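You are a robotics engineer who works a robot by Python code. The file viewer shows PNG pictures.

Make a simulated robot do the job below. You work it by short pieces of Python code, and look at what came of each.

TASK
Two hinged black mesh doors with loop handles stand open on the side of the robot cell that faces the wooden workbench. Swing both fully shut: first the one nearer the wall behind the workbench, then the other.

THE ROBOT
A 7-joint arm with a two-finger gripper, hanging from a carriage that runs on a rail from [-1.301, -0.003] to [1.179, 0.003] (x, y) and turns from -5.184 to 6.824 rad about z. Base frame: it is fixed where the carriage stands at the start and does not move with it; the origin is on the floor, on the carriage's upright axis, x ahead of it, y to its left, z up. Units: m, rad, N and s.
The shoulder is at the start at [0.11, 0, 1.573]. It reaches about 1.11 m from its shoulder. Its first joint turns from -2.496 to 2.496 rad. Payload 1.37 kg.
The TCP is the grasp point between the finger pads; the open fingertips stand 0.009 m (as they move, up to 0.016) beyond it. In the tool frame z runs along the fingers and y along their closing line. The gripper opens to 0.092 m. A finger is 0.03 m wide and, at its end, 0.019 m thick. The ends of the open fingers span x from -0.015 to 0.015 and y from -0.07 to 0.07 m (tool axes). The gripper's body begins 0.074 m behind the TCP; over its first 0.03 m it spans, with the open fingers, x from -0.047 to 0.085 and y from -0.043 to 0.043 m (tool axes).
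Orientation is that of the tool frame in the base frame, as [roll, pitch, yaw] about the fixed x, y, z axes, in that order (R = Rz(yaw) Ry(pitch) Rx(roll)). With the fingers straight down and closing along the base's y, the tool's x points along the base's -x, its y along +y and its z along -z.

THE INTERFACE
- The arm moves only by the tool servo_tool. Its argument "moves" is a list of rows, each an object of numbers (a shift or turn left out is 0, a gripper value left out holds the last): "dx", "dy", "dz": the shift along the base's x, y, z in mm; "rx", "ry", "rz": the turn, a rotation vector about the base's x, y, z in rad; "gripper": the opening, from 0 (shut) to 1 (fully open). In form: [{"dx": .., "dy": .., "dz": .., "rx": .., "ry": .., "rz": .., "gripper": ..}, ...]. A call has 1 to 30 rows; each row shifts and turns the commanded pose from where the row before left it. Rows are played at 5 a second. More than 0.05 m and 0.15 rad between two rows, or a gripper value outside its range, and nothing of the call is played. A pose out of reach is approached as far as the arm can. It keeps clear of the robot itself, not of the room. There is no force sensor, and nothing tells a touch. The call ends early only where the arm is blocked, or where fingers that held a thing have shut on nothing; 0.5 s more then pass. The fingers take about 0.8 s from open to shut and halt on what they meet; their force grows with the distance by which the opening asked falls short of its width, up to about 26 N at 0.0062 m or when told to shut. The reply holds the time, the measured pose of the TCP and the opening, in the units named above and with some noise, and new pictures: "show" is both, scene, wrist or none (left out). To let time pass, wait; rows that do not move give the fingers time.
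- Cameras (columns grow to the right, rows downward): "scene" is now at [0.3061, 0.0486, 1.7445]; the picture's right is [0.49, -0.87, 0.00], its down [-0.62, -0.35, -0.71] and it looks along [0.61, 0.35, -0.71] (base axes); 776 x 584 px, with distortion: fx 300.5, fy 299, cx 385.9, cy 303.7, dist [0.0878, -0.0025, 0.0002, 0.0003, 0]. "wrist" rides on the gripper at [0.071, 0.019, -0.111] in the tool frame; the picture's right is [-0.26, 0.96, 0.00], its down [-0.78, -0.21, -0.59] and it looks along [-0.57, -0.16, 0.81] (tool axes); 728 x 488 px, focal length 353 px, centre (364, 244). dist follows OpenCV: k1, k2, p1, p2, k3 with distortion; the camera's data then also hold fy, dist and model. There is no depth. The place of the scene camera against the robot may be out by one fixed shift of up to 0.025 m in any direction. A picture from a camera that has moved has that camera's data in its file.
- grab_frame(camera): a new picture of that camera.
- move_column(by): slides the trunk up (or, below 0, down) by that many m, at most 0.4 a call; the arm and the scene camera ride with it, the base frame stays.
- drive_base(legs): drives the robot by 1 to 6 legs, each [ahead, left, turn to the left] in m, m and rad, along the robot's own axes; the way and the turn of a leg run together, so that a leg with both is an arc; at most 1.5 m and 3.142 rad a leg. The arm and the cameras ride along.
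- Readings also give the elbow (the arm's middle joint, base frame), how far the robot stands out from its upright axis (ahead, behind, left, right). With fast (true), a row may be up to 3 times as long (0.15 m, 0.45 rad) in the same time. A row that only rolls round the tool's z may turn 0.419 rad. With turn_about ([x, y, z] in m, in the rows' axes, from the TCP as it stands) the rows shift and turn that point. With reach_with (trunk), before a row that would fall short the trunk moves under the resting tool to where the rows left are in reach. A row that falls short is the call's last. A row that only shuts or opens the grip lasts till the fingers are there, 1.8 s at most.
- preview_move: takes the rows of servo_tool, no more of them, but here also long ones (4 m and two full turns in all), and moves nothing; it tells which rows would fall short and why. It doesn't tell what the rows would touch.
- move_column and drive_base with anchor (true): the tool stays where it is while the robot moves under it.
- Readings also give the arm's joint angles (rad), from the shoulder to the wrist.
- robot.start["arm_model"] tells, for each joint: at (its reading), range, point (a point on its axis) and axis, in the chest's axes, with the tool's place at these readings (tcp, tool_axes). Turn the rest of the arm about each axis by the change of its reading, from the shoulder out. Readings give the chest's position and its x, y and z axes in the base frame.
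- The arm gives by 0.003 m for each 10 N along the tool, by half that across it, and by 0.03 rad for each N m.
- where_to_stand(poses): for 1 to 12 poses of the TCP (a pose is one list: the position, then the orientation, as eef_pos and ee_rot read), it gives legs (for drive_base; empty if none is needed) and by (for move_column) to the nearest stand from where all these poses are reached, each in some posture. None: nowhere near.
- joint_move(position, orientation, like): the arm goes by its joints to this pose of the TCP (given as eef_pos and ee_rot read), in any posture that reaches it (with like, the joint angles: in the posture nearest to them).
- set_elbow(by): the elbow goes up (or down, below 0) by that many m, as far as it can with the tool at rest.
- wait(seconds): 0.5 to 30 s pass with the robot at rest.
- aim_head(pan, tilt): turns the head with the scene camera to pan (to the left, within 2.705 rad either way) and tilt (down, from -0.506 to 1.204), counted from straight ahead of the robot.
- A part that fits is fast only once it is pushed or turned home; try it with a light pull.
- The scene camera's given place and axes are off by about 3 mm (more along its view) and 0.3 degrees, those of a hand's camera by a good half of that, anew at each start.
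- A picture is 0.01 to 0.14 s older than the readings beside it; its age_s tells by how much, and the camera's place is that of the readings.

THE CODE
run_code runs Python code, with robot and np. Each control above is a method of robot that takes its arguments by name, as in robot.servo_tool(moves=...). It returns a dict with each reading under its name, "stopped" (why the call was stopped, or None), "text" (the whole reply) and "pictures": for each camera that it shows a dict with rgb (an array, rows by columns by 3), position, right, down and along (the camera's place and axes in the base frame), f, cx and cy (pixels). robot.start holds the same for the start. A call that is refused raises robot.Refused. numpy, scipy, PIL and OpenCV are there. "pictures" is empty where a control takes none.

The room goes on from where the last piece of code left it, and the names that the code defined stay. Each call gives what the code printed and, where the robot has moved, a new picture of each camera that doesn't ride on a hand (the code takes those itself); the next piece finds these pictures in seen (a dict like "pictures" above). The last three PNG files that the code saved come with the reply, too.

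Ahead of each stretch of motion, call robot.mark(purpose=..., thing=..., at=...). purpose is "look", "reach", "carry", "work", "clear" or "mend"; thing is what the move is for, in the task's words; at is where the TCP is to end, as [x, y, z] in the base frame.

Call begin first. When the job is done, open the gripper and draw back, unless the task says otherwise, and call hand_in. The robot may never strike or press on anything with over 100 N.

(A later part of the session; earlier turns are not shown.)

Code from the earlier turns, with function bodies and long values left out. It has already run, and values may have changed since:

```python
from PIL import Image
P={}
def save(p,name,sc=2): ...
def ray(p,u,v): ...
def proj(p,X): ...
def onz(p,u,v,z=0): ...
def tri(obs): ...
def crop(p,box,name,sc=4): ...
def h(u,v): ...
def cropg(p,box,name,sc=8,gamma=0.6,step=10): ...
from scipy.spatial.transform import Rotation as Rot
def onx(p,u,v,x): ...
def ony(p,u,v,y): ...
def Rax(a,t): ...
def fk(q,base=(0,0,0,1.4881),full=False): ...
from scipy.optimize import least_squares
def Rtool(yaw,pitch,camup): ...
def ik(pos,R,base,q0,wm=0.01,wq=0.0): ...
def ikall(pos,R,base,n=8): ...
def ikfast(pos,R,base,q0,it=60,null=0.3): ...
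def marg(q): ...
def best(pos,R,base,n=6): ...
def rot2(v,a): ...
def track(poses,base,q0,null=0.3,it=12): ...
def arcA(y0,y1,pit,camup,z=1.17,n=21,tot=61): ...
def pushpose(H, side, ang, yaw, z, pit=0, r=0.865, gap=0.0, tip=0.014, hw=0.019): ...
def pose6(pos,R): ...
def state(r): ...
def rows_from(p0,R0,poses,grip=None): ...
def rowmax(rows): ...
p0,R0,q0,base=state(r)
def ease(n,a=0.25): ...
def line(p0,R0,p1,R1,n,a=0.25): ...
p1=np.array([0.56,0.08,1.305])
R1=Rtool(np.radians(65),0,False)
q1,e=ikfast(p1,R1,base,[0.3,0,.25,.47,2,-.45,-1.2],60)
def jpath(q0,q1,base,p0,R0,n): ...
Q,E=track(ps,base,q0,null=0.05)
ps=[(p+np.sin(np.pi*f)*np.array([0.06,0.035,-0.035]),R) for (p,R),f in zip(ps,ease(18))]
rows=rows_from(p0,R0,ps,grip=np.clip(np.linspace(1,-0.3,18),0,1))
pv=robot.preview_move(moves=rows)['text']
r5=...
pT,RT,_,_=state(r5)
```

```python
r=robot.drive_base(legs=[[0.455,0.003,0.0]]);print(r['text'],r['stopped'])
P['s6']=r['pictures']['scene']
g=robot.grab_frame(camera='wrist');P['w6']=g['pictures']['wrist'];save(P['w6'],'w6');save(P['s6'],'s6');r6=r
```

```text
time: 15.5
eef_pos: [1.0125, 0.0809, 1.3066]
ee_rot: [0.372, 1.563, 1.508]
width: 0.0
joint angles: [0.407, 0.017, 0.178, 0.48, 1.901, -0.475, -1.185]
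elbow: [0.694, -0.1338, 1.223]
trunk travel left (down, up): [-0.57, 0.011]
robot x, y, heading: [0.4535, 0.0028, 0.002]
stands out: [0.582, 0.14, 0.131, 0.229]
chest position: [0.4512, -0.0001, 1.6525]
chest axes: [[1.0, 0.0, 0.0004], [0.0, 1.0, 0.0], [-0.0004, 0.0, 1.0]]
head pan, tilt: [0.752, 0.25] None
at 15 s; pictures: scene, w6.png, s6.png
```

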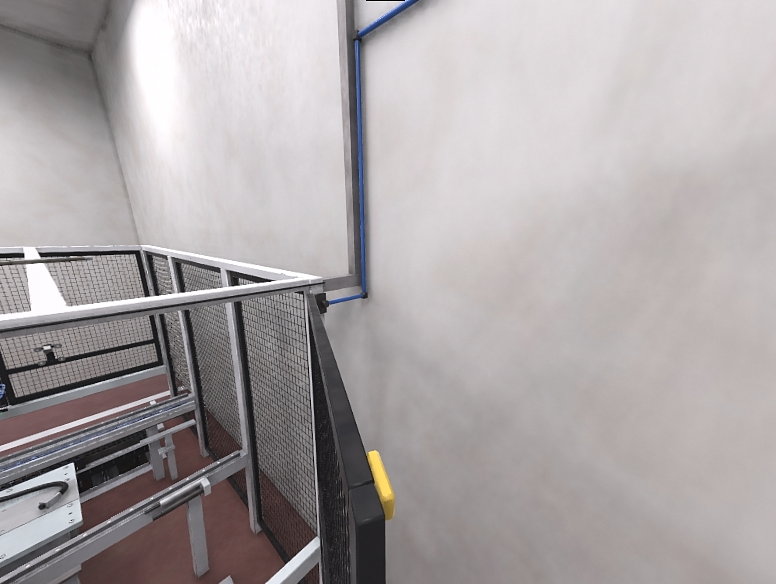

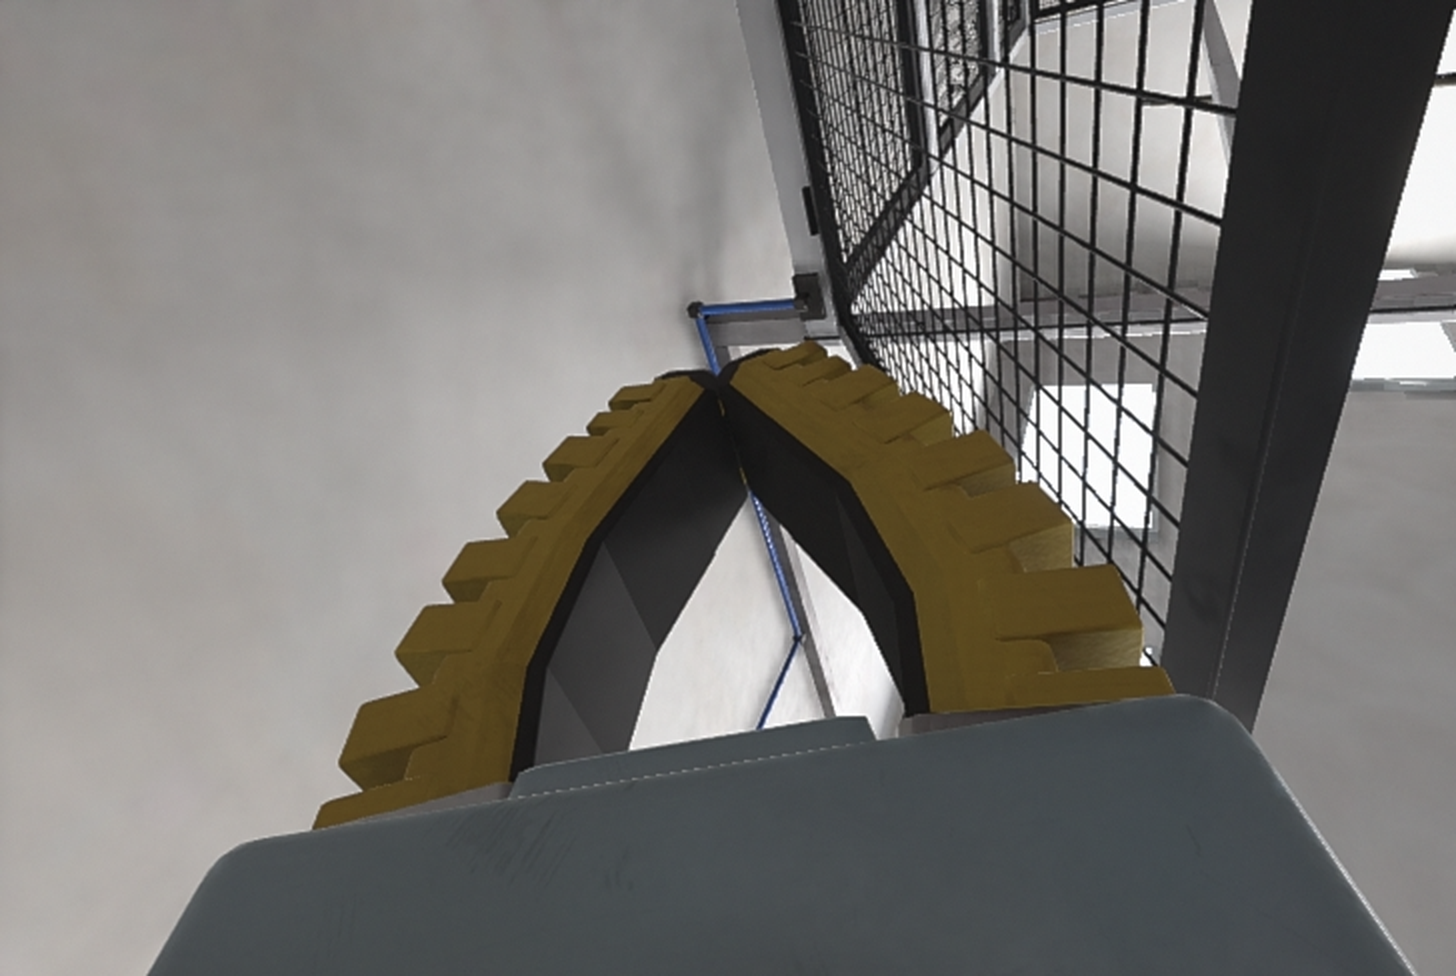

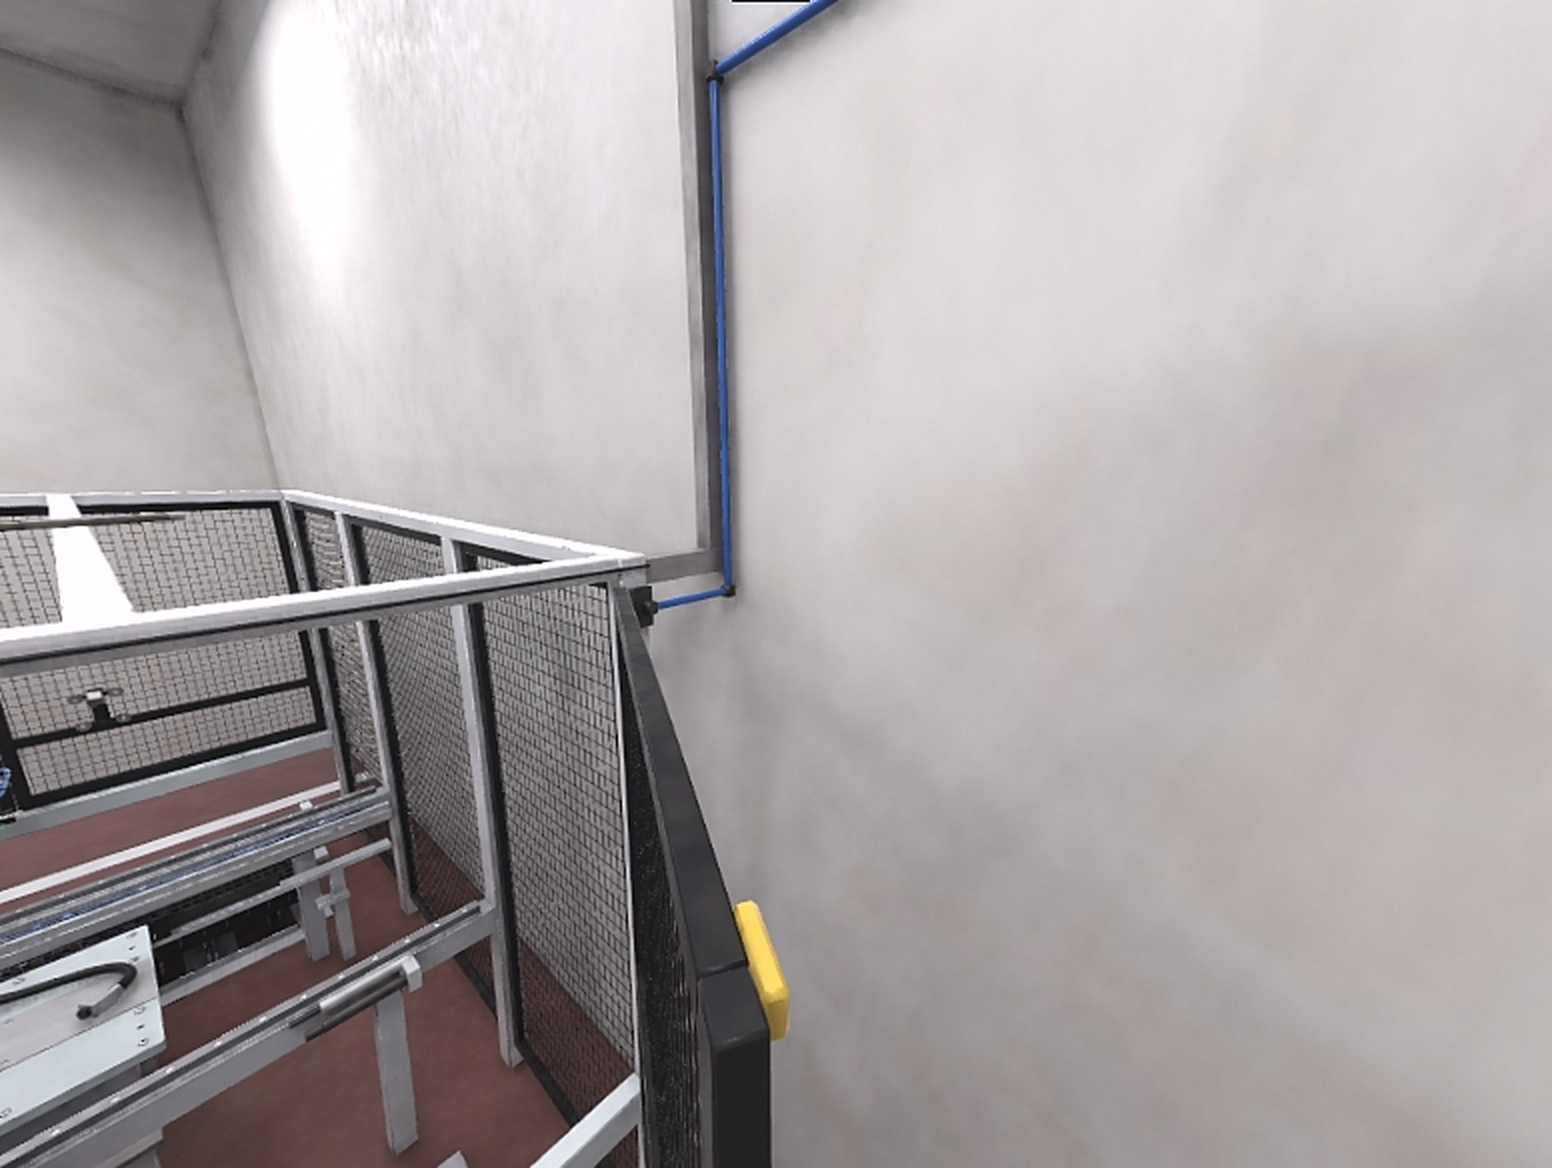

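```python
r=robot.drive_base(legs=[[0,0,1.569]],anchor=True);print(r['text'],r['stopped'])
P['s7']=r['pictures']['scene']
g=robot.grab_frame(camera='wrist');P['w7']=g['pictures']['wrist'];save(P['s7'],'s7');r7=r
```

```text
time: 28.1
eef_pos: [1.013, 0.0661, 1.3065]
ee_rot: [0.575, 1.559, 1.688]
width: 0.0
joint angles: [1.576, 0.14, 0.436, 0.253, 2.354, -0.522, -1.532]
elbow: [0.6797, -0.1128, 1.2976]
trunk travel left (down, up): [-0.57, 0.011]
robot x, y, heading: [0.4475, 0.0016, 1.539]
stands out: [0.352, 0.213, 0.131, 0.582]
chest position: [0.451, -0.0, 1.6523]
chest axes: [[0.0312, 0.9995, 0.0], [-0.9995, 0.0312, 0.0], [0.0, 0.0, 1.0]]
head pan, tilt: [0.752, 0.25] None
at 28 s; pictures: scene, s7.png
```

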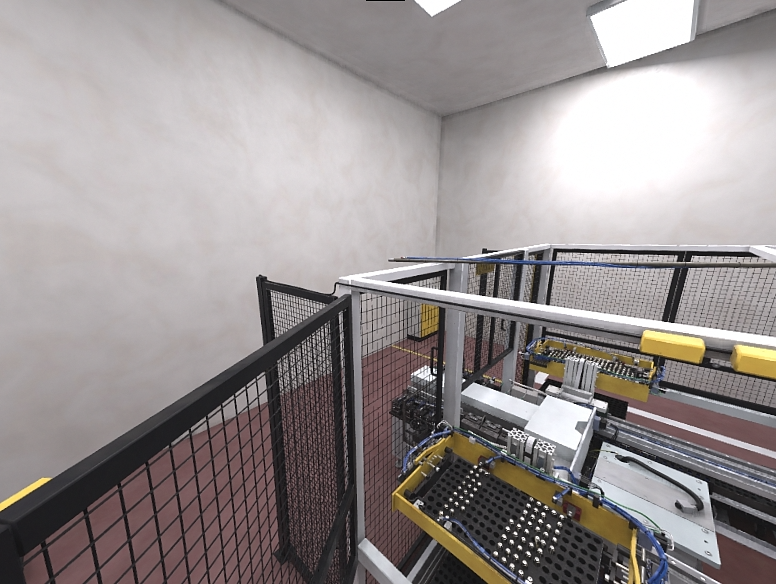

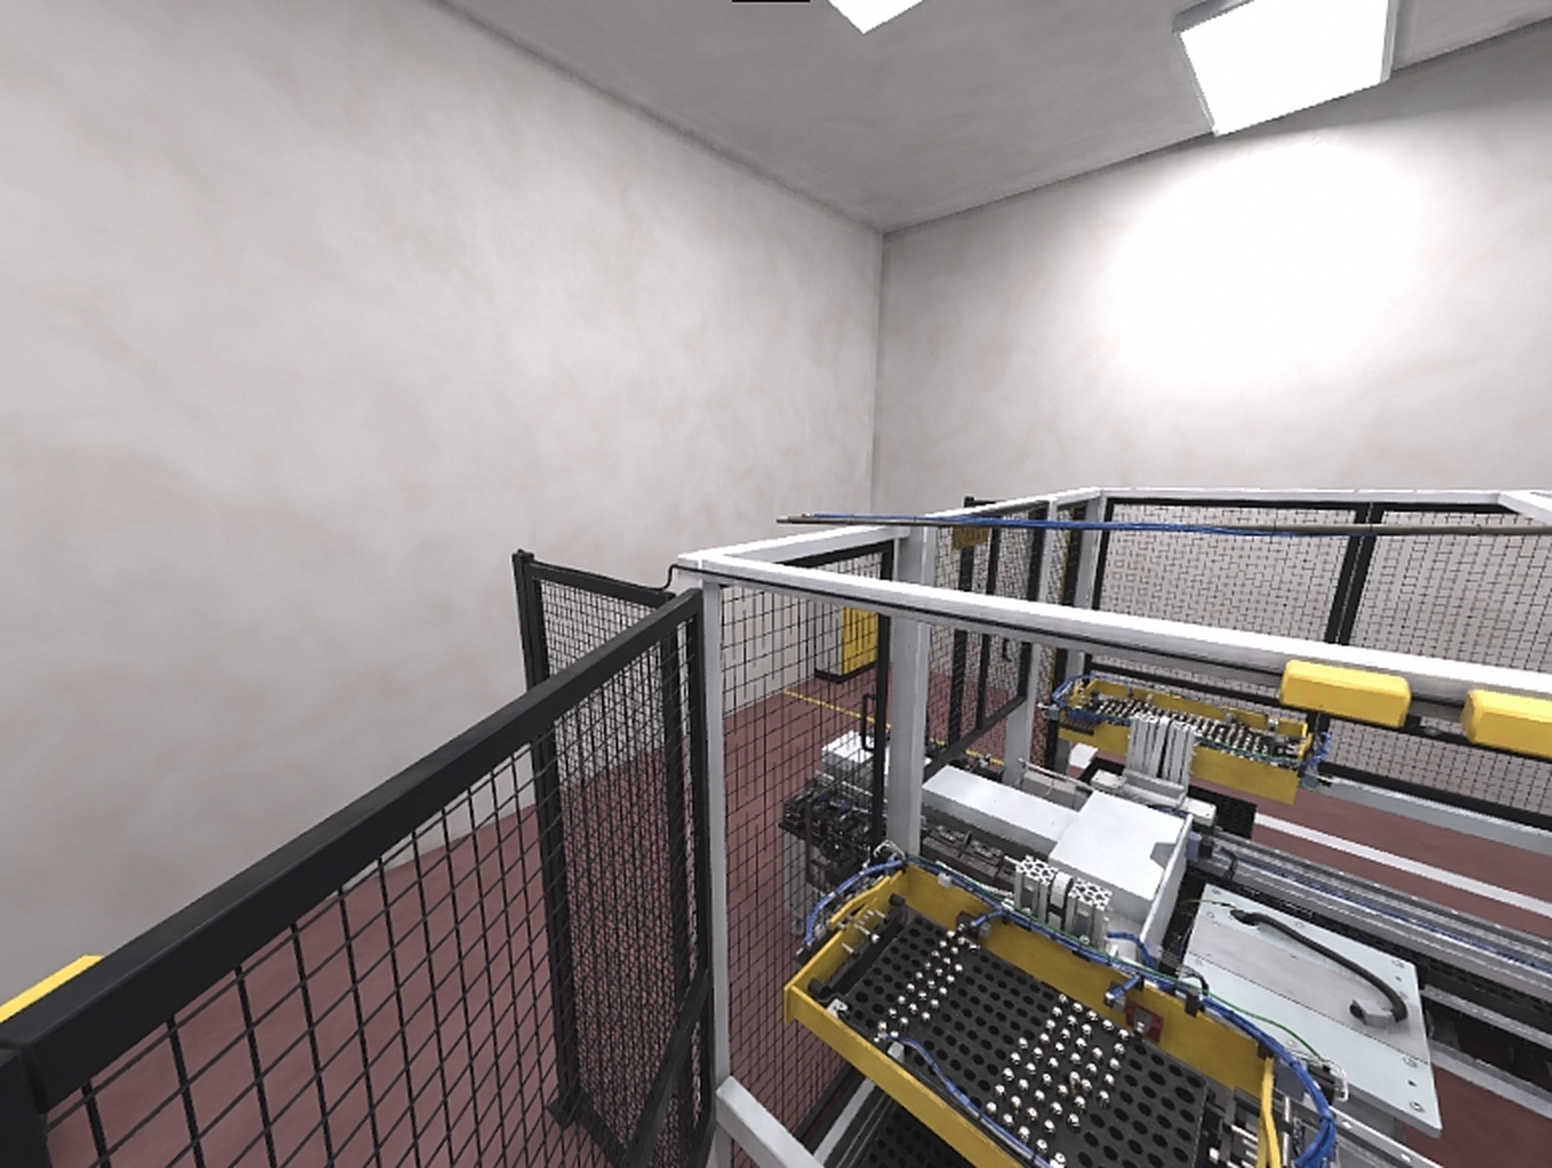

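```python
robot.mark(purpose="look",thing="the mesh door nearer the wall",at=r['eef_pos'])
r=robot.aim_head(pan=-0.5,tilt=0.7)
P['s8']=r['pictures']['scene'];save(P['s8'],'s8');r8=r
cropg(P['s6'],(335,435,415,545),'c1',10)
cropg(P['s6'],(290,265,380,330),'c2',12)
print(r['text'])
```

```text
time: 30.0
eef_pos: [1.0129, 0.0661, 1.3064]
ee_rot: [0.586, 1.56, 1.7]
width: 0.0
joint angles: [1.576, 0.14, 0.436, 0.253, 2.354, -0.522, -1.532]
elbow: [0.6797, -0.1128, 1.2976]
trunk travel left (down, up): [-0.57, 0.011]
robot x, y, heading: [0.4475, 0.0016, 1.539]
stands out: [0.351, 0.213, 0.1, 0.582]
chest position: [0.451, -0.0, 1.6523]
chest axes: [[0.0313, 0.9995, 0.0], [-0.9995, 0.0313, 0.0], [0.0, 0.0, 1.0]]
head pan, tilt: [-0.499, 0.698]
at 30 s; pictures: scene, s8.png, c1.png, c2.png
```

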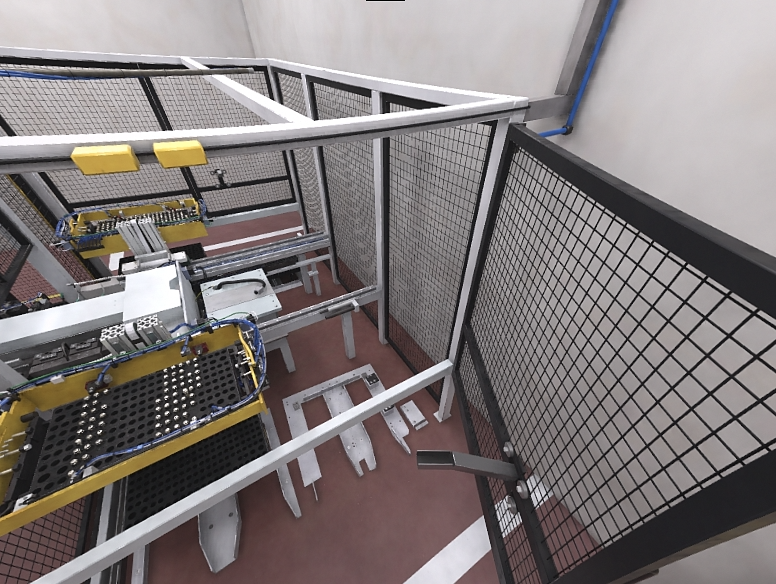

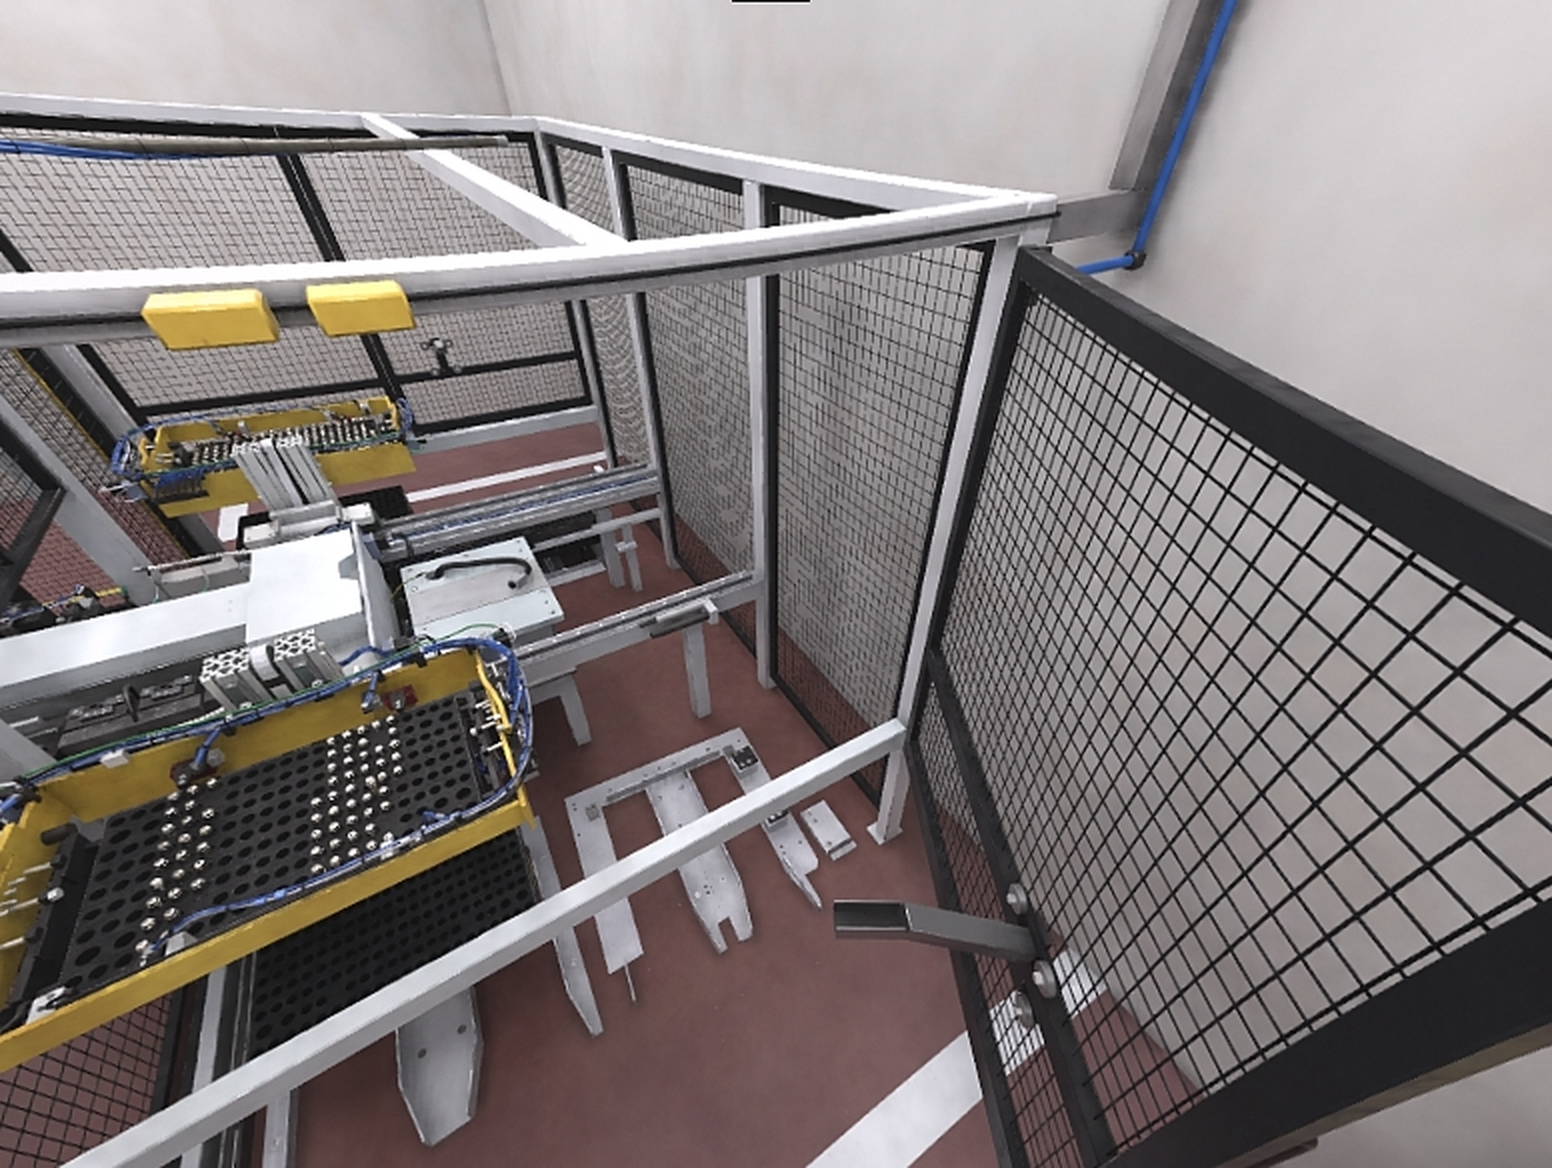

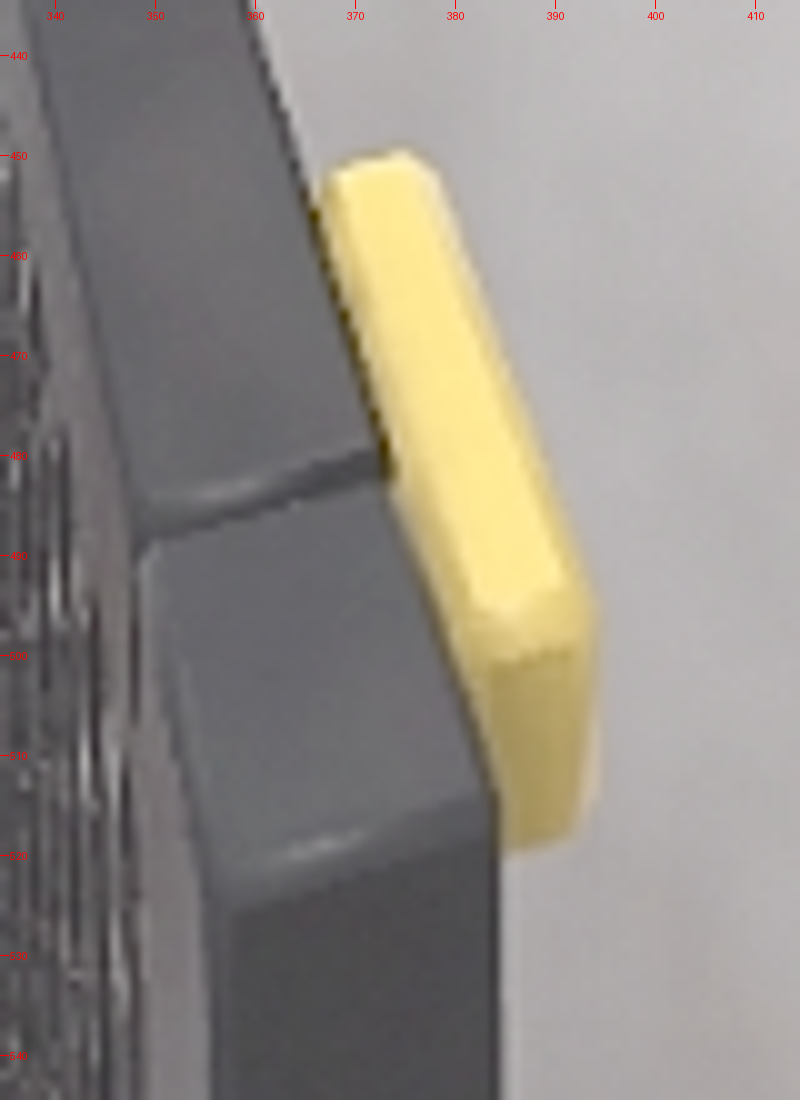

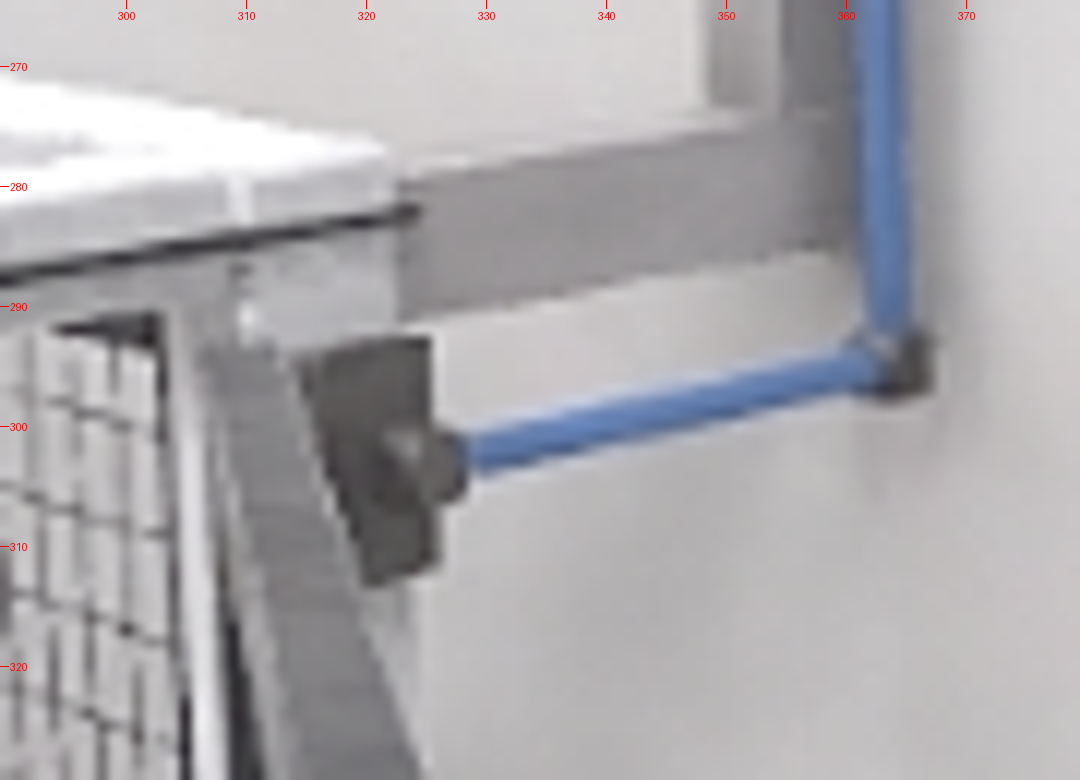

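```python
from scipy import ndimage as ndi
def ycent(p,u,v):
    a=p['rgb'].astype(float);m=((a[...,0]+a[...,1])/2-a[...,2])/(a.sum(2)/3+10)>0.35
    L,n=ndi.label(m);l=L[int(round(v)),int(round(u))];yy,xx=np.nonzero(L==l);return xx.mean(),yy.mean()
HEAD={k:0.0 for k in P};HEAD['s7']=HEAD['s8']=1.5395
OBS={
'yA':[(k,*ycent(P[k],*uv)) for k,uv in (('s3',(163,243)),('s5',(175,306)),('w5',(557,165)),('s1',(684,130)),('s8',(180,153)))],
'yB':[(k,*ycent(P[k],*uv)) for k,uv in (('s3',(104,243)),('s5',(122,314)),('w5',(600,163)),('s1',(620,133)),('s8',(105,159)),('s7',(672,346)))],
'elb':[('s6',364,295),('w6',*h(696,310)),('s8',*h(1136,260)),('w5',*h(516,324)),('s5',426,282)],
'elb2':[('s6',*h(714,73)),('w6',*h(798,639)),('s3',*h(870,68)),('s5',432.5,80.5)],
'b1':[('s0',391,298.3),('w0',*h(746,602)),('s3',*h(929,1027)),('s8',*h(1039,979))],
'b2':[('s0',389.2,319.5),('w0',*h(744,517)),('s3',*h(925,1095)),('s8',*h(1017,1009))],
'b3':[('s0',376.3,282.3),('w0',*h(859,622)),('s3',*h(893,969)),('s8',*h(1013,899))],
'hT':[('s0',449.5,266.5),('s3',545,491),('w5',*h(155,211))],
'Afo':[('s3',563.3,263.8),('s5',551,351),('s6',384.3,514.5)],
'ch':[('s0',*h(625,628)),('w0',*h(922,341)),('s3',*h(738,1031)),('s8',*h(835,937))],
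}
def corr(k,x):
    p=dict(P[k]);A=np.stack([p['right'],p['down'],p['along']],1)
    if k[0]=='s': p['position']=p['position']+Rax('z',HEAD.get(k,1.5395))@x[:3];A=A@Rot.from_rotvec(x[3:6]).as_matrix()
    else: p['position']=p['position']+A@x[6:9];A=A@Rot.from_rotvec(x[9:12]).as_matrix()
    p['right'],p['down'],p['along']=A.T;return p
def bundle(OBS):
    names=list(OBS);X0=[tri([(P[k],u,v) for k,u,v in OBS[n]])[0] for n in names]
    def f(x):
        out=[x[:3]/0.015,x[3:6]/0.005,x[6:9]/0.002,x[9:12]/0.003]
        C={k:corr(k,x) for k in {o[0] for n in names for o in OBS[n]}}
        for i,n in enumerate(names):
            for k,u,v in OBS[n]: out.append((proj(C[k],x[12+3*i:15+3*i])[0]-(u,v))/0.7)
        return np.concatenate(out)
    R=least_squares(f,np.r_[np.zeros(12),np.concatenate(X0)],loss='soft_l1')
    print(R.x[:12],np.sqrt(np.diag(np.linalg.inv(R.jac.T@R.jac)))[:6]);j=12
    for i,n in enumerate(names):
        m=2*len(OBS[n]);print(n,R.x[12+3*i:15+3*i],np.round(R.fun[j:j+m]*0.7,1));j+=m
    return R.x[:12]
XC=bundle(OBS);C={k:corr(k,XC) for k in P}
```

```text
[-0.0001  0.0002  0.0086  0.0024  0.0006  0.0042  0.0036 -0.0024  0.0007
 -0.0001  0.0022  0.0054] [0.0008 0.0013 0.0051 0.0023 0.002  0.001 ]
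yA [0.5024 0.9984 1.7736] [ 0.2 -0.1  0.6  0.3  0.2  0.9 -1.   0.2  0.2 -0.5]
yB [0.404  0.9986 1.7737] [ 0.5 -0.3  1.   0.3  0.2  0.5 -0.7  0.1  0.5 -1.1 -3.3 -0. ]
elb [1.6152 1.0119 1.6985] [ 0.   0.1 -0.   0.1 -0.7  0.2 -1.6  0.9 -0.3 -0.5]
elb2 [1.6241 1.0213 2.6018] [ 0.4 -0.6  0.5 -1.5  0.  -0.2  0.1  1. ]
b1 [0.9747 0.4078 1.0209] [-0.7 -0.  -0.1 -0.2 -0.1 -0.   1.1 -0.2]
b2 [0.9723 0.4094 0.9101] [ 0.2  0.1  0.  -0.5 -0.4 -0.5  0.8  0.2]
b3 [1.023  0.4945 1.0216] [-0.3  0.1 -0.  -0.2  0.  -0.3  0.3  0. ]
hT [0.9468 0.214  1.2538] [ 0.3 -0.1  0.2 -0.   0.2 -0.2]
Afo [0.9039 0.2217 1.7497] [-0.  -0.8 -0.4  0.7  0.2  0. ]
ch [0.7554 0.5662 1.0686] [-0.2 -1.1  0.1  0.  -0.1  0.7  0.3  0.2]
at 30 s; pictures: none, as the robot has not moved
```

```python
zt=1.747
for uv in ((384.3,514.5),(355.5,523.5),(373,481),(348,488),(359,435),(324.3,329),(312.5,294),(307,293)):
    print(uv,onz(C['s6'],*uv,zt))
print('s8 hinge top',onz(C['s8'],*h(1017,247),zt),onz(C['s8'],*h(1034,246),zt),onz(C['s8'],*h(1550,505),zt))
print('beam corner',tri([(C['s6'],322,278),(C['s8'],*h(1057,197)),(C['s3'],398.5,231.5)]))
print('hinge',tri([(C['s6'],307,293),(C['s8'],*h(1017,247)),(C['s3'],390.5,242.3),(C['s5'],391,278),(C['w5'],*h(621,332))]))
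# stile edges in wrist view w6 -> bearing lines
for uv in ((1253,2),(1165,660),(1352,2),(1216,690),(1450,20),(1256,725)):
    print(uv,ony(C['w6'],*h(*uv),0.222),ony(C['w6'],*h(*uv),0.257))
print('B hinge',tri([(C['s7'],*h(702,591)),(C['s1'],*h(598,297))]))
for uv in ((702,591),(690,590),(104,957),(30,1050)): print('B s7',onz(C['s7'],*h(*uv),zt))
for uv in ((348,421),(452,421),(474,397)): print('B s1',onz(C['s1'],*h(*uv),zt))
cropg(P['s8'],(55,120,225,190),'c1',9,1.0)
cropg(P['s8'],(480,85,560,160),'c2',12,0.7)
cropg(P['w6'],(380,70,450,190),'c3',9,0.7)
```

```text
(384.3, 514.5) [0.9056 0.2235 1.747 ]
(355.5, 523.5) [0.8848 0.2353 1.747 ]
(373, 481) [0.9221 0.2535 1.747 ]
(348, 488) [0.9016 0.2649 1.747 ]
(359, 435) [0.9553 0.3099 1.747 ]
(324.3, 329) [1.15   0.6477 1.747 ]
(312.5, 294) [1.3541 1.0016 1.747 ]
(307, 293) [1.3505 1.0312 1.747 ]
s8 hinge top [1.3432 1.0218 1.747 ] [1.3656 1.0111 1.747 ] [1.0019 0.3641 1.747 ]
beam corner (array([1.4264, 1.043 , 1.7947]), [0.0025, 0.0009, 0.0016])
hinge (array([1.363 , 1.0381, 1.7445]), [0.0069, 0.0017, 0.0038, 0.0029, 0.0057])
(1253, 2) [0.922  0.222  1.2743] [0.9185 0.257  1.2803]
(1165, 660) [0.9213 0.222  1.5131] [0.9177 0.257  1.5559]
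(1352, 2) [0.9036 0.222  1.2787] [0.8973 0.257  1.2853]
(1216, 690) [0.9018 0.222  1.5279] [0.8952 0.257  1.573 ]
(1450, 20) [0.8859 0.222  1.2862] [0.8769 0.257  1.294 ]
(1256, 725) [0.8855 0.222  1.5474] [0.8764 0.257  1.5955]
B hinge (array([-0.3901,  0.9985,  1.7518]), [0.0021, 0.0021])
B s7 [-0.3993  1.0084  1.747 ]
B s7 [-0.4218  1.0002  1.747 ]
B s7 [-0.0229  0.2998  1.747 ]
B s7 [0.021 0.28  1.747]
B s1 [0.0168 0.2365 1.747 ]
B s1 [0.0401 0.2479 1.747 ]
B s1 [0.0178 0.2815 1.747 ]
at 30 s; pictures: c1.png, c2.png, c3.png
```

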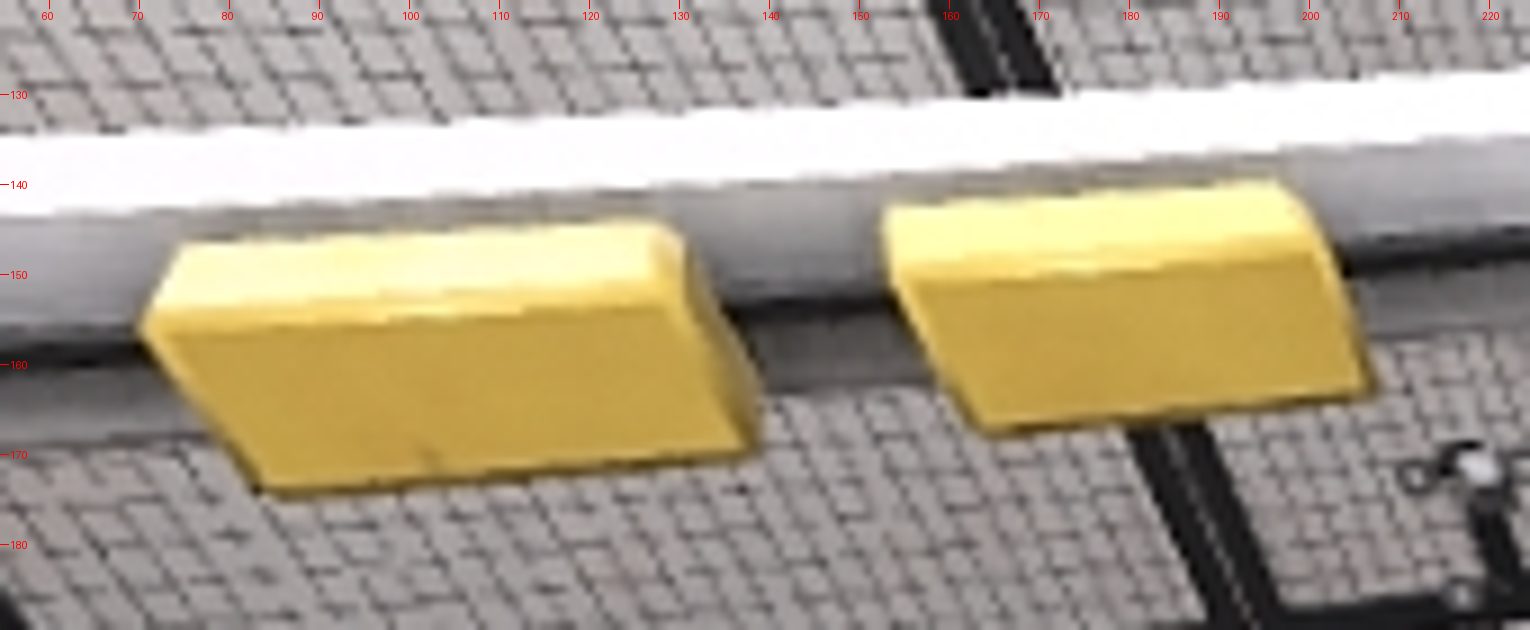

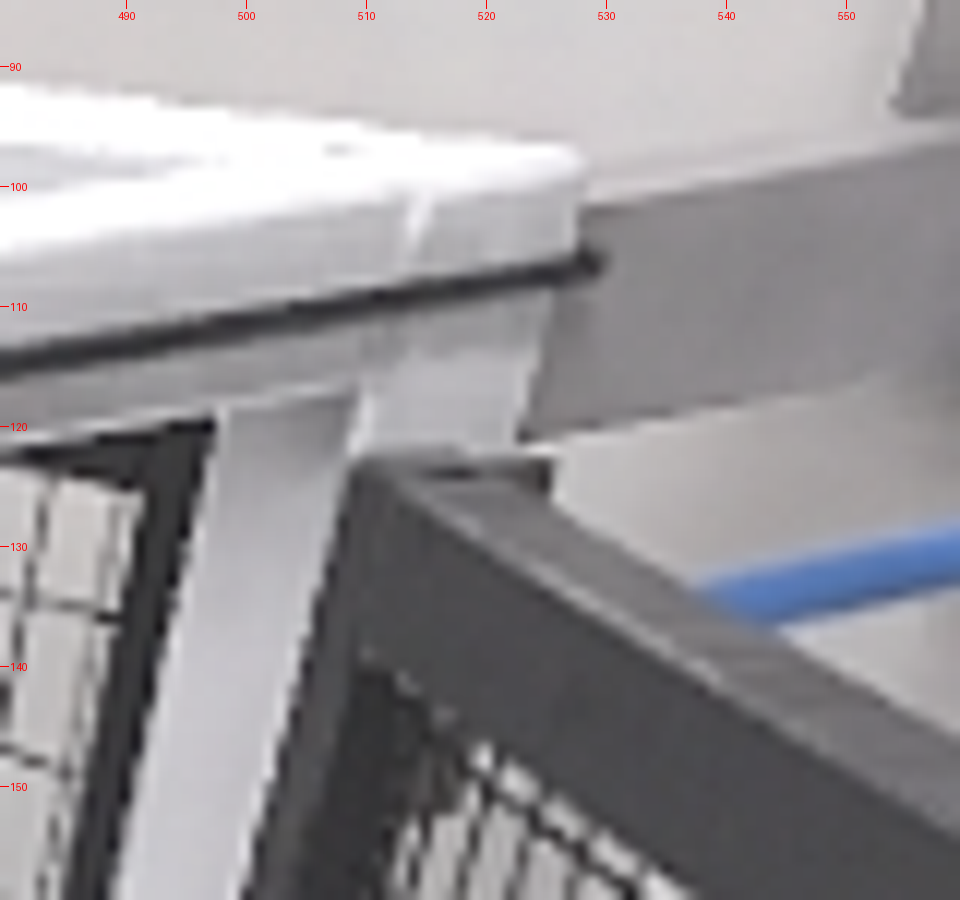

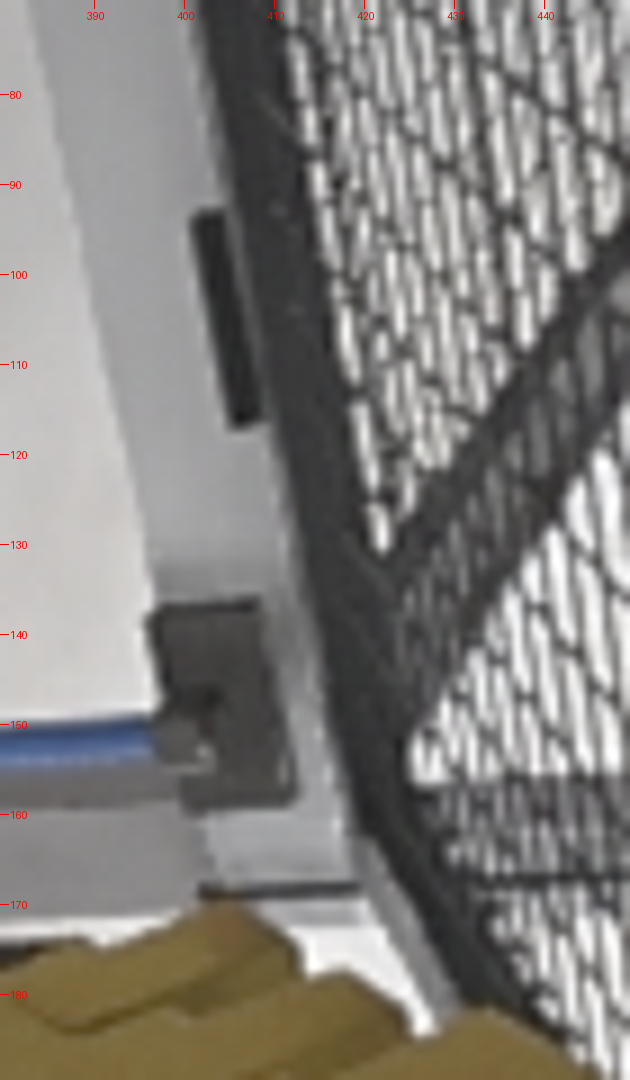

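```python
print('knuckle',ony(C['w6'],404.3,105,1.012),ony(C['w6'],404.3,105,1.025))
from scipy.interpolate import PchipInterpolator as PI
TIP=np.array([(.009,.012),(.020,.0095),(.0295,-.011),(.035,-.022),(-.009,.012),(-.020,.0095)])
doorA=dict(H=np.array([1.371,1.009]),c=np.array([0.9056,0.2235]),a0=np.radians(60.05),side=1)
def doorframe(D_,ang):
    sd=D_['side'];c=D_['H']+rot2(D_['c']-D_['H'],sd*(ang-D_['a0']))
    return c,np.array([sd*np.cos(ang),np.sin(ang)]),np.array([sd*np.sin(ang),-np.cos(ang)])
def push(D_,ang,yaw,t,gap=0,z=1.305):
    sd=D_['side'];c,tv,n=doorframe(D_,ang)
    a=np.array([np.cos(yaw),np.sin(yaw)]);l=np.array([-np.sin(yaw),np.cos(yaw)])*sd
    off=TIP[:,:1]*l+TIP[:,1:]*a
    p=c+tv*(t-off[1]@tv)+n*(gap-(off@n).min())
    return np.r_[p,z],Rtool(yaw,0,False)
YAW=PI([0,10,20,30,40,50,60,66],[90.8,94,98,101,101,97.5,92,88])
TT=PI([0,20,60,70],[0.004,0.011,0.017,0.017])
def poseA(deg): return push(doorA,np.radians(deg),np.radians(float(YAW(deg))),float(TT(deg)))
p0,R0,q0,base=state(r)
pp,Rp=poseA(61.3);print(pp)
ps1=line(p0,R0,pp,Rp,8,0.3)
ps1=[(p+np.sin(np.pi*f)*np.array([0.015,0.008,0]),R) for (p,R),f in zip(ps1,ease(8,0.3))]
ps2=[poseA(61.3+(3.5-61.3)*f) for f in ease(30,0.22)]
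Q,E=track(ps1+ps2,base,q0,null=0.05)
for q,e,(p,_) in zip(Q,E,ps1+ps2): print(np.round(q,2),round(e,4),round(marg(q),2),np.round(p,3),np.round(fk(q,base,True)[3][7],2))
rows1=rows_from(p0,R0,ps1);print(rowmax(rows1),rowmax(rows_from(pp,Rp,ps2)))
print(robot.preview_move(moves=rows_from(p0,R0,ps1+ps2[1::2]+[poseA(-0.5)]))['text'])
```

```text
knuckle [1.3668 1.012  1.554 ] [1.3722 1.025  1.5581]
[0.9512 0.2194 1.305 ]
[ 1.58  0.14  0.43  0.26  2.34 -0.52 -1.52] 0.0 0.77 [1.012 0.073 1.306] [ 0.58 -0.02  1.33]
[ 1.57  0.14  0.41  0.26  2.31 -0.53 -1.52] 0.0 0.78 [1.011 0.092 1.306] [ 0.59 -0.02  1.33]
[ 1.54  0.15  0.4   0.26  2.29 -0.55 -1.52] 0.0 0.81 [1.006 0.122 1.306] [ 0.6  -0.01  1.33]
[ 1.51  0.15  0.39  0.26  2.27 -0.56 -1.51] 0.0 0.83 [0.997 0.151 1.306] [ 0.61 -0.01  1.32]
[ 1.48  0.15  0.38  0.26  2.25 -0.58 -1.51] 0.0 0.85 [0.984 0.177 1.305] [0.61 0.   1.32]
[ 1.46  0.15  0.37  0.27  2.25 -0.59 -1.5 ] 0.0 0.87 [0.967 0.2   1.305] [0.61 0.01 1.32]
[ 1.45  0.15  0.37  0.27  2.24 -0.6  -1.49] 0.0 0.88 [0.955 0.215 1.305] [0.61 0.01 1.32]
[ 1.45  0.15  0.36  0.27  2.24 -0.6  -1.49] 0.0 0.89 [0.951 0.219 1.305] [0.61 0.01 1.32]
[ 1.45  0.15  0.36  0.28  2.23 -0.6  -1.48] 0.0 0.88 [0.949 0.221 1.305] [0.61 0.01 1.32]
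[ 1.46  0.14  0.36  0.29  2.24 -0.6  -1.47] 0.0 0.88 [0.941 0.225 1.305] [0.6  0.01 1.32]
[ 1.47  0.13  0.36  0.31  2.25 -0.59 -1.45] 0.0 0.86 [0.929 0.233 1.305] [0.59 0.01 1.31]
[ 1.47  0.11  0.36  0.33  2.27 -0.58 -1.43] 0.0 0.85 [0.911 0.244 1.305] [0.58 0.01 1.31]
[ 1.48  0.09  0.36  0.35  2.28 -0.56 -1.41] 0.0 0.82 [0.889 0.259 1.305] [0.57 0.01 1.3 ]
[ 1.49  0.07  0.36  0.39  2.29 -0.54 -1.38] 0.0 0.8 [0.863 0.278 1.305] [0.55 0.01 1.3 ]
[ 1.48  0.05  0.35  0.42  2.28 -0.52 -1.35] 0.0 0.76 [0.833 0.301 1.305] [0.53 0.01 1.29]
[ 1.47  0.02  0.35  0.45  2.27 -0.5  -1.32] 0.0 0.73 [0.803 0.326 1.305] [0.51 0.01 1.29]
[ 1.45  0.    0.34  0.48  2.24 -0.47 -1.29] 0.0 0.69 [0.775 0.352 1.305] [0.5  0.01 1.28]
[ 1.41 -0.02  0.33  0.5   2.19 -0.45 -1.27] 0.0 0.7 [0.747 0.38  1.305] [0.48 0.01 1.28]
[ 1.35 -0.03  0.32  0.53  2.14 -0.42 -1.24] 0.0 0.74 [0.721 0.408 1.305] [0.48 0.02 1.28]
[ 1.27 -0.05  0.31  0.54  2.07 -0.39 -1.2 ] 0.0 0.78 [0.696 0.437 1.305] [0.47 0.02 1.28]
[ 1.17 -0.06  0.29  0.56  1.98 -0.35 -1.16] 0.0 0.81 [0.671 0.467 1.305] [0.47 0.02 1.28]
[ 1.04 -0.07  0.28  0.57  1.87 -0.32 -1.1 ] 0.0 0.83 [0.649 0.499 1.305] [0.47 0.02 1.27]
[ 0.9  -0.07  0.27  0.57  1.75 -0.28 -1.03] 0.0 0.84 [0.627 0.531 1.305] [0.48 0.03 1.27]
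[ 0.75 -0.07  0.25  0.57  1.62 -0.24 -0.95] 0.0 0.83 [0.607 0.564 1.305] [0.49 0.03 1.27]
[ 0.6  -0.06  0.24  0.56  1.46 -0.21 -0.84] 0.0 0.81 [0.588 0.598 1.305] [0.5  0.05 1.27]
[ 0.46 -0.04  0.23  0.55  1.28 -0.18 -0.7 ] 0.0 0.79 [0.571 0.632 1.305] [0.51 0.07 1.27]
[ 0.33 -0.03  0.22  0.53  1.09 -0.16 -0.55] 0.0 0.75 [0.555 0.668 1.305] [0.52 0.09 1.26]
[ 0.22 -0.    0.2   0.51  0.91 -0.15 -0.44] 0.0 0.71 [0.541 0.703 1.305] [0.52 0.12 1.26]
[ 0.13  0.02  0.18  0.48  0.77 -0.14 -0.35] 0.0 0.65 [0.528 0.739 1.305] [0.52 0.15 1.26]
[ 0.06  0.05  0.16  0.45  0.66 -0.13 -0.29] 0.0 0.59 [0.517 0.776 1.305] [0.51 0.19 1.27]
[ 0.    0.09  0.15  0.42  0.58 -0.12 -0.26] 0.0 0.51 [0.507 0.813 1.305] [0.51 0.22 1.27]
[-0.04  0.12  0.14  0.37  0.54 -0.1  -0.26] 0.0 0.42 [0.499 0.85  1.305] [0.5  0.25 1.28]
[-0.08  0.15  0.13  0.34  0.54 -0.08 -0.29] 0.0 0.34 [0.494 0.881 1.305] [0.49 0.28 1.29]
[-0.11  0.18  0.13  0.3   0.6  -0.06 -0.36] 0.0 0.26 [0.49  0.907 1.305] [0.48 0.3  1.3 ]
[-0.14  0.2   0.14  0.27  0.74 -0.05 -0.5 ] 0.0 0.22 [0.487 0.928 1.305] [0.48 0.32 1.32]
[-0.15  0.22  0.14  0.24  0.95 -0.04 -0.73] 0.0 0.22 [0.486 0.942 1.305] [0.47 0.33 1.33]
[-0.13  0.23  0.12  0.23  1.13 -0.03 -0.94] 0.0 0.23 [0.485 0.951 1.305] [0.47 0.34 1.33]
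[-0.12  0.24  0.11  0.22  1.19 -0.03 -1.02] 0.0 0.23 [0.485 0.954 1.305] [0.47 0.35 1.33]
(np.float64(30.66455081666678), np.float64(0.08429776115384352)) (np.float64(38.82947302741247), np.float64(0.02249568419267245))
every row is in reach
at 30 s; pictures: scene
```

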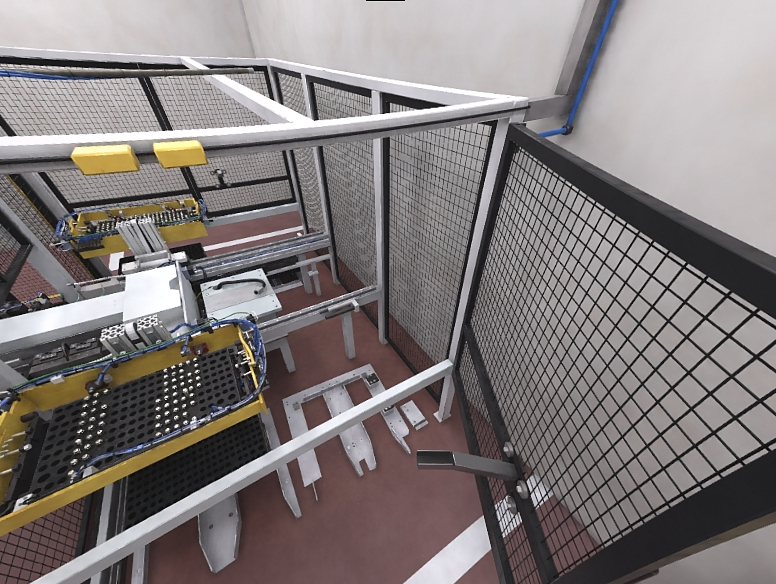

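```python
robot.mark(purpose="reach",thing="the mesh door nearer the wall",at=[float(v) for v in pp])
r=robot.servo_tool(moves=rows1,show='wrist');print(r['text'],r['stopped'])
P['w9']=r['pictures']['wrist'];C['w9']=corr('w9',XC);r9=r
def overlay(p,segs,name,sc=2,gamma=0.6):
    from PIL import ImageDraw
    im=Image.fromarray((255*(p['rgb']/255.)**gamma).astype(np.uint8));im=im.resize((im.width*sc,im.height*sc),Image.BICUBIC);d=ImageDraw.Draw(im)
    for a,b,col in segs:
        uv=proj(p,np.linspace(a,b,80));
        for u,v in uv:
            if np.isfinite(u): x,y=(u+.5)*sc,(v+.5)*sc;d.ellipse([x-1,y-1,x+1,y+1],fill=col)
    im.save(name+'.png')
def doorsegs(D_,ang,z0=1.0,z1=1.747):
    c,tv,n=doorframe(D_,ang);S=[]
    for pt,col in ((c,(255,0,0)),(c+0.035*tv,(0,255,0)),(c-0.024*n,(0,200,255))): S.append((np.r_[pt,z0],np.r_[pt,z1],col))
    S.append((np.r_[c,1.747],np.r_[c+0.91*tv,1.747],(255,0,255)))
    return S
overlay(C['w9'],doorsegs(doorA,doorA['a0'],1.2,1.6),'w9')
```

```text
time: 31.9
eef_pos: [0.9533, 0.2197, 1.3052]
ee_rot: [-1.972, 1.571, -0.38]
width: 0.0
joint angles: [1.45, 0.155, 0.36, 0.271, 2.222, -0.606, -1.492]
elbow: [0.7318, -0.0466, 1.286]
joints allow a turn about the tool's z of: [4.712, -1.571]
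trunk travel left (down, up): [-0.57, 0.011]
robot x, y, heading: [0.4475, 0.0016, 1.539]
stands out: [0.351, 0.14, 0.1, 0.564]
chest position: [0.451, -0.0, 1.6523]
chest axes: [[0.0313, 0.9995, 0.0], [-0.9995, 0.0313, -0.0001], [-0.0001, 0.0, 1.0]]
head pan, tilt: [-0.499, 0.698] None
at 32 s; pictures: scene, w9.png
```

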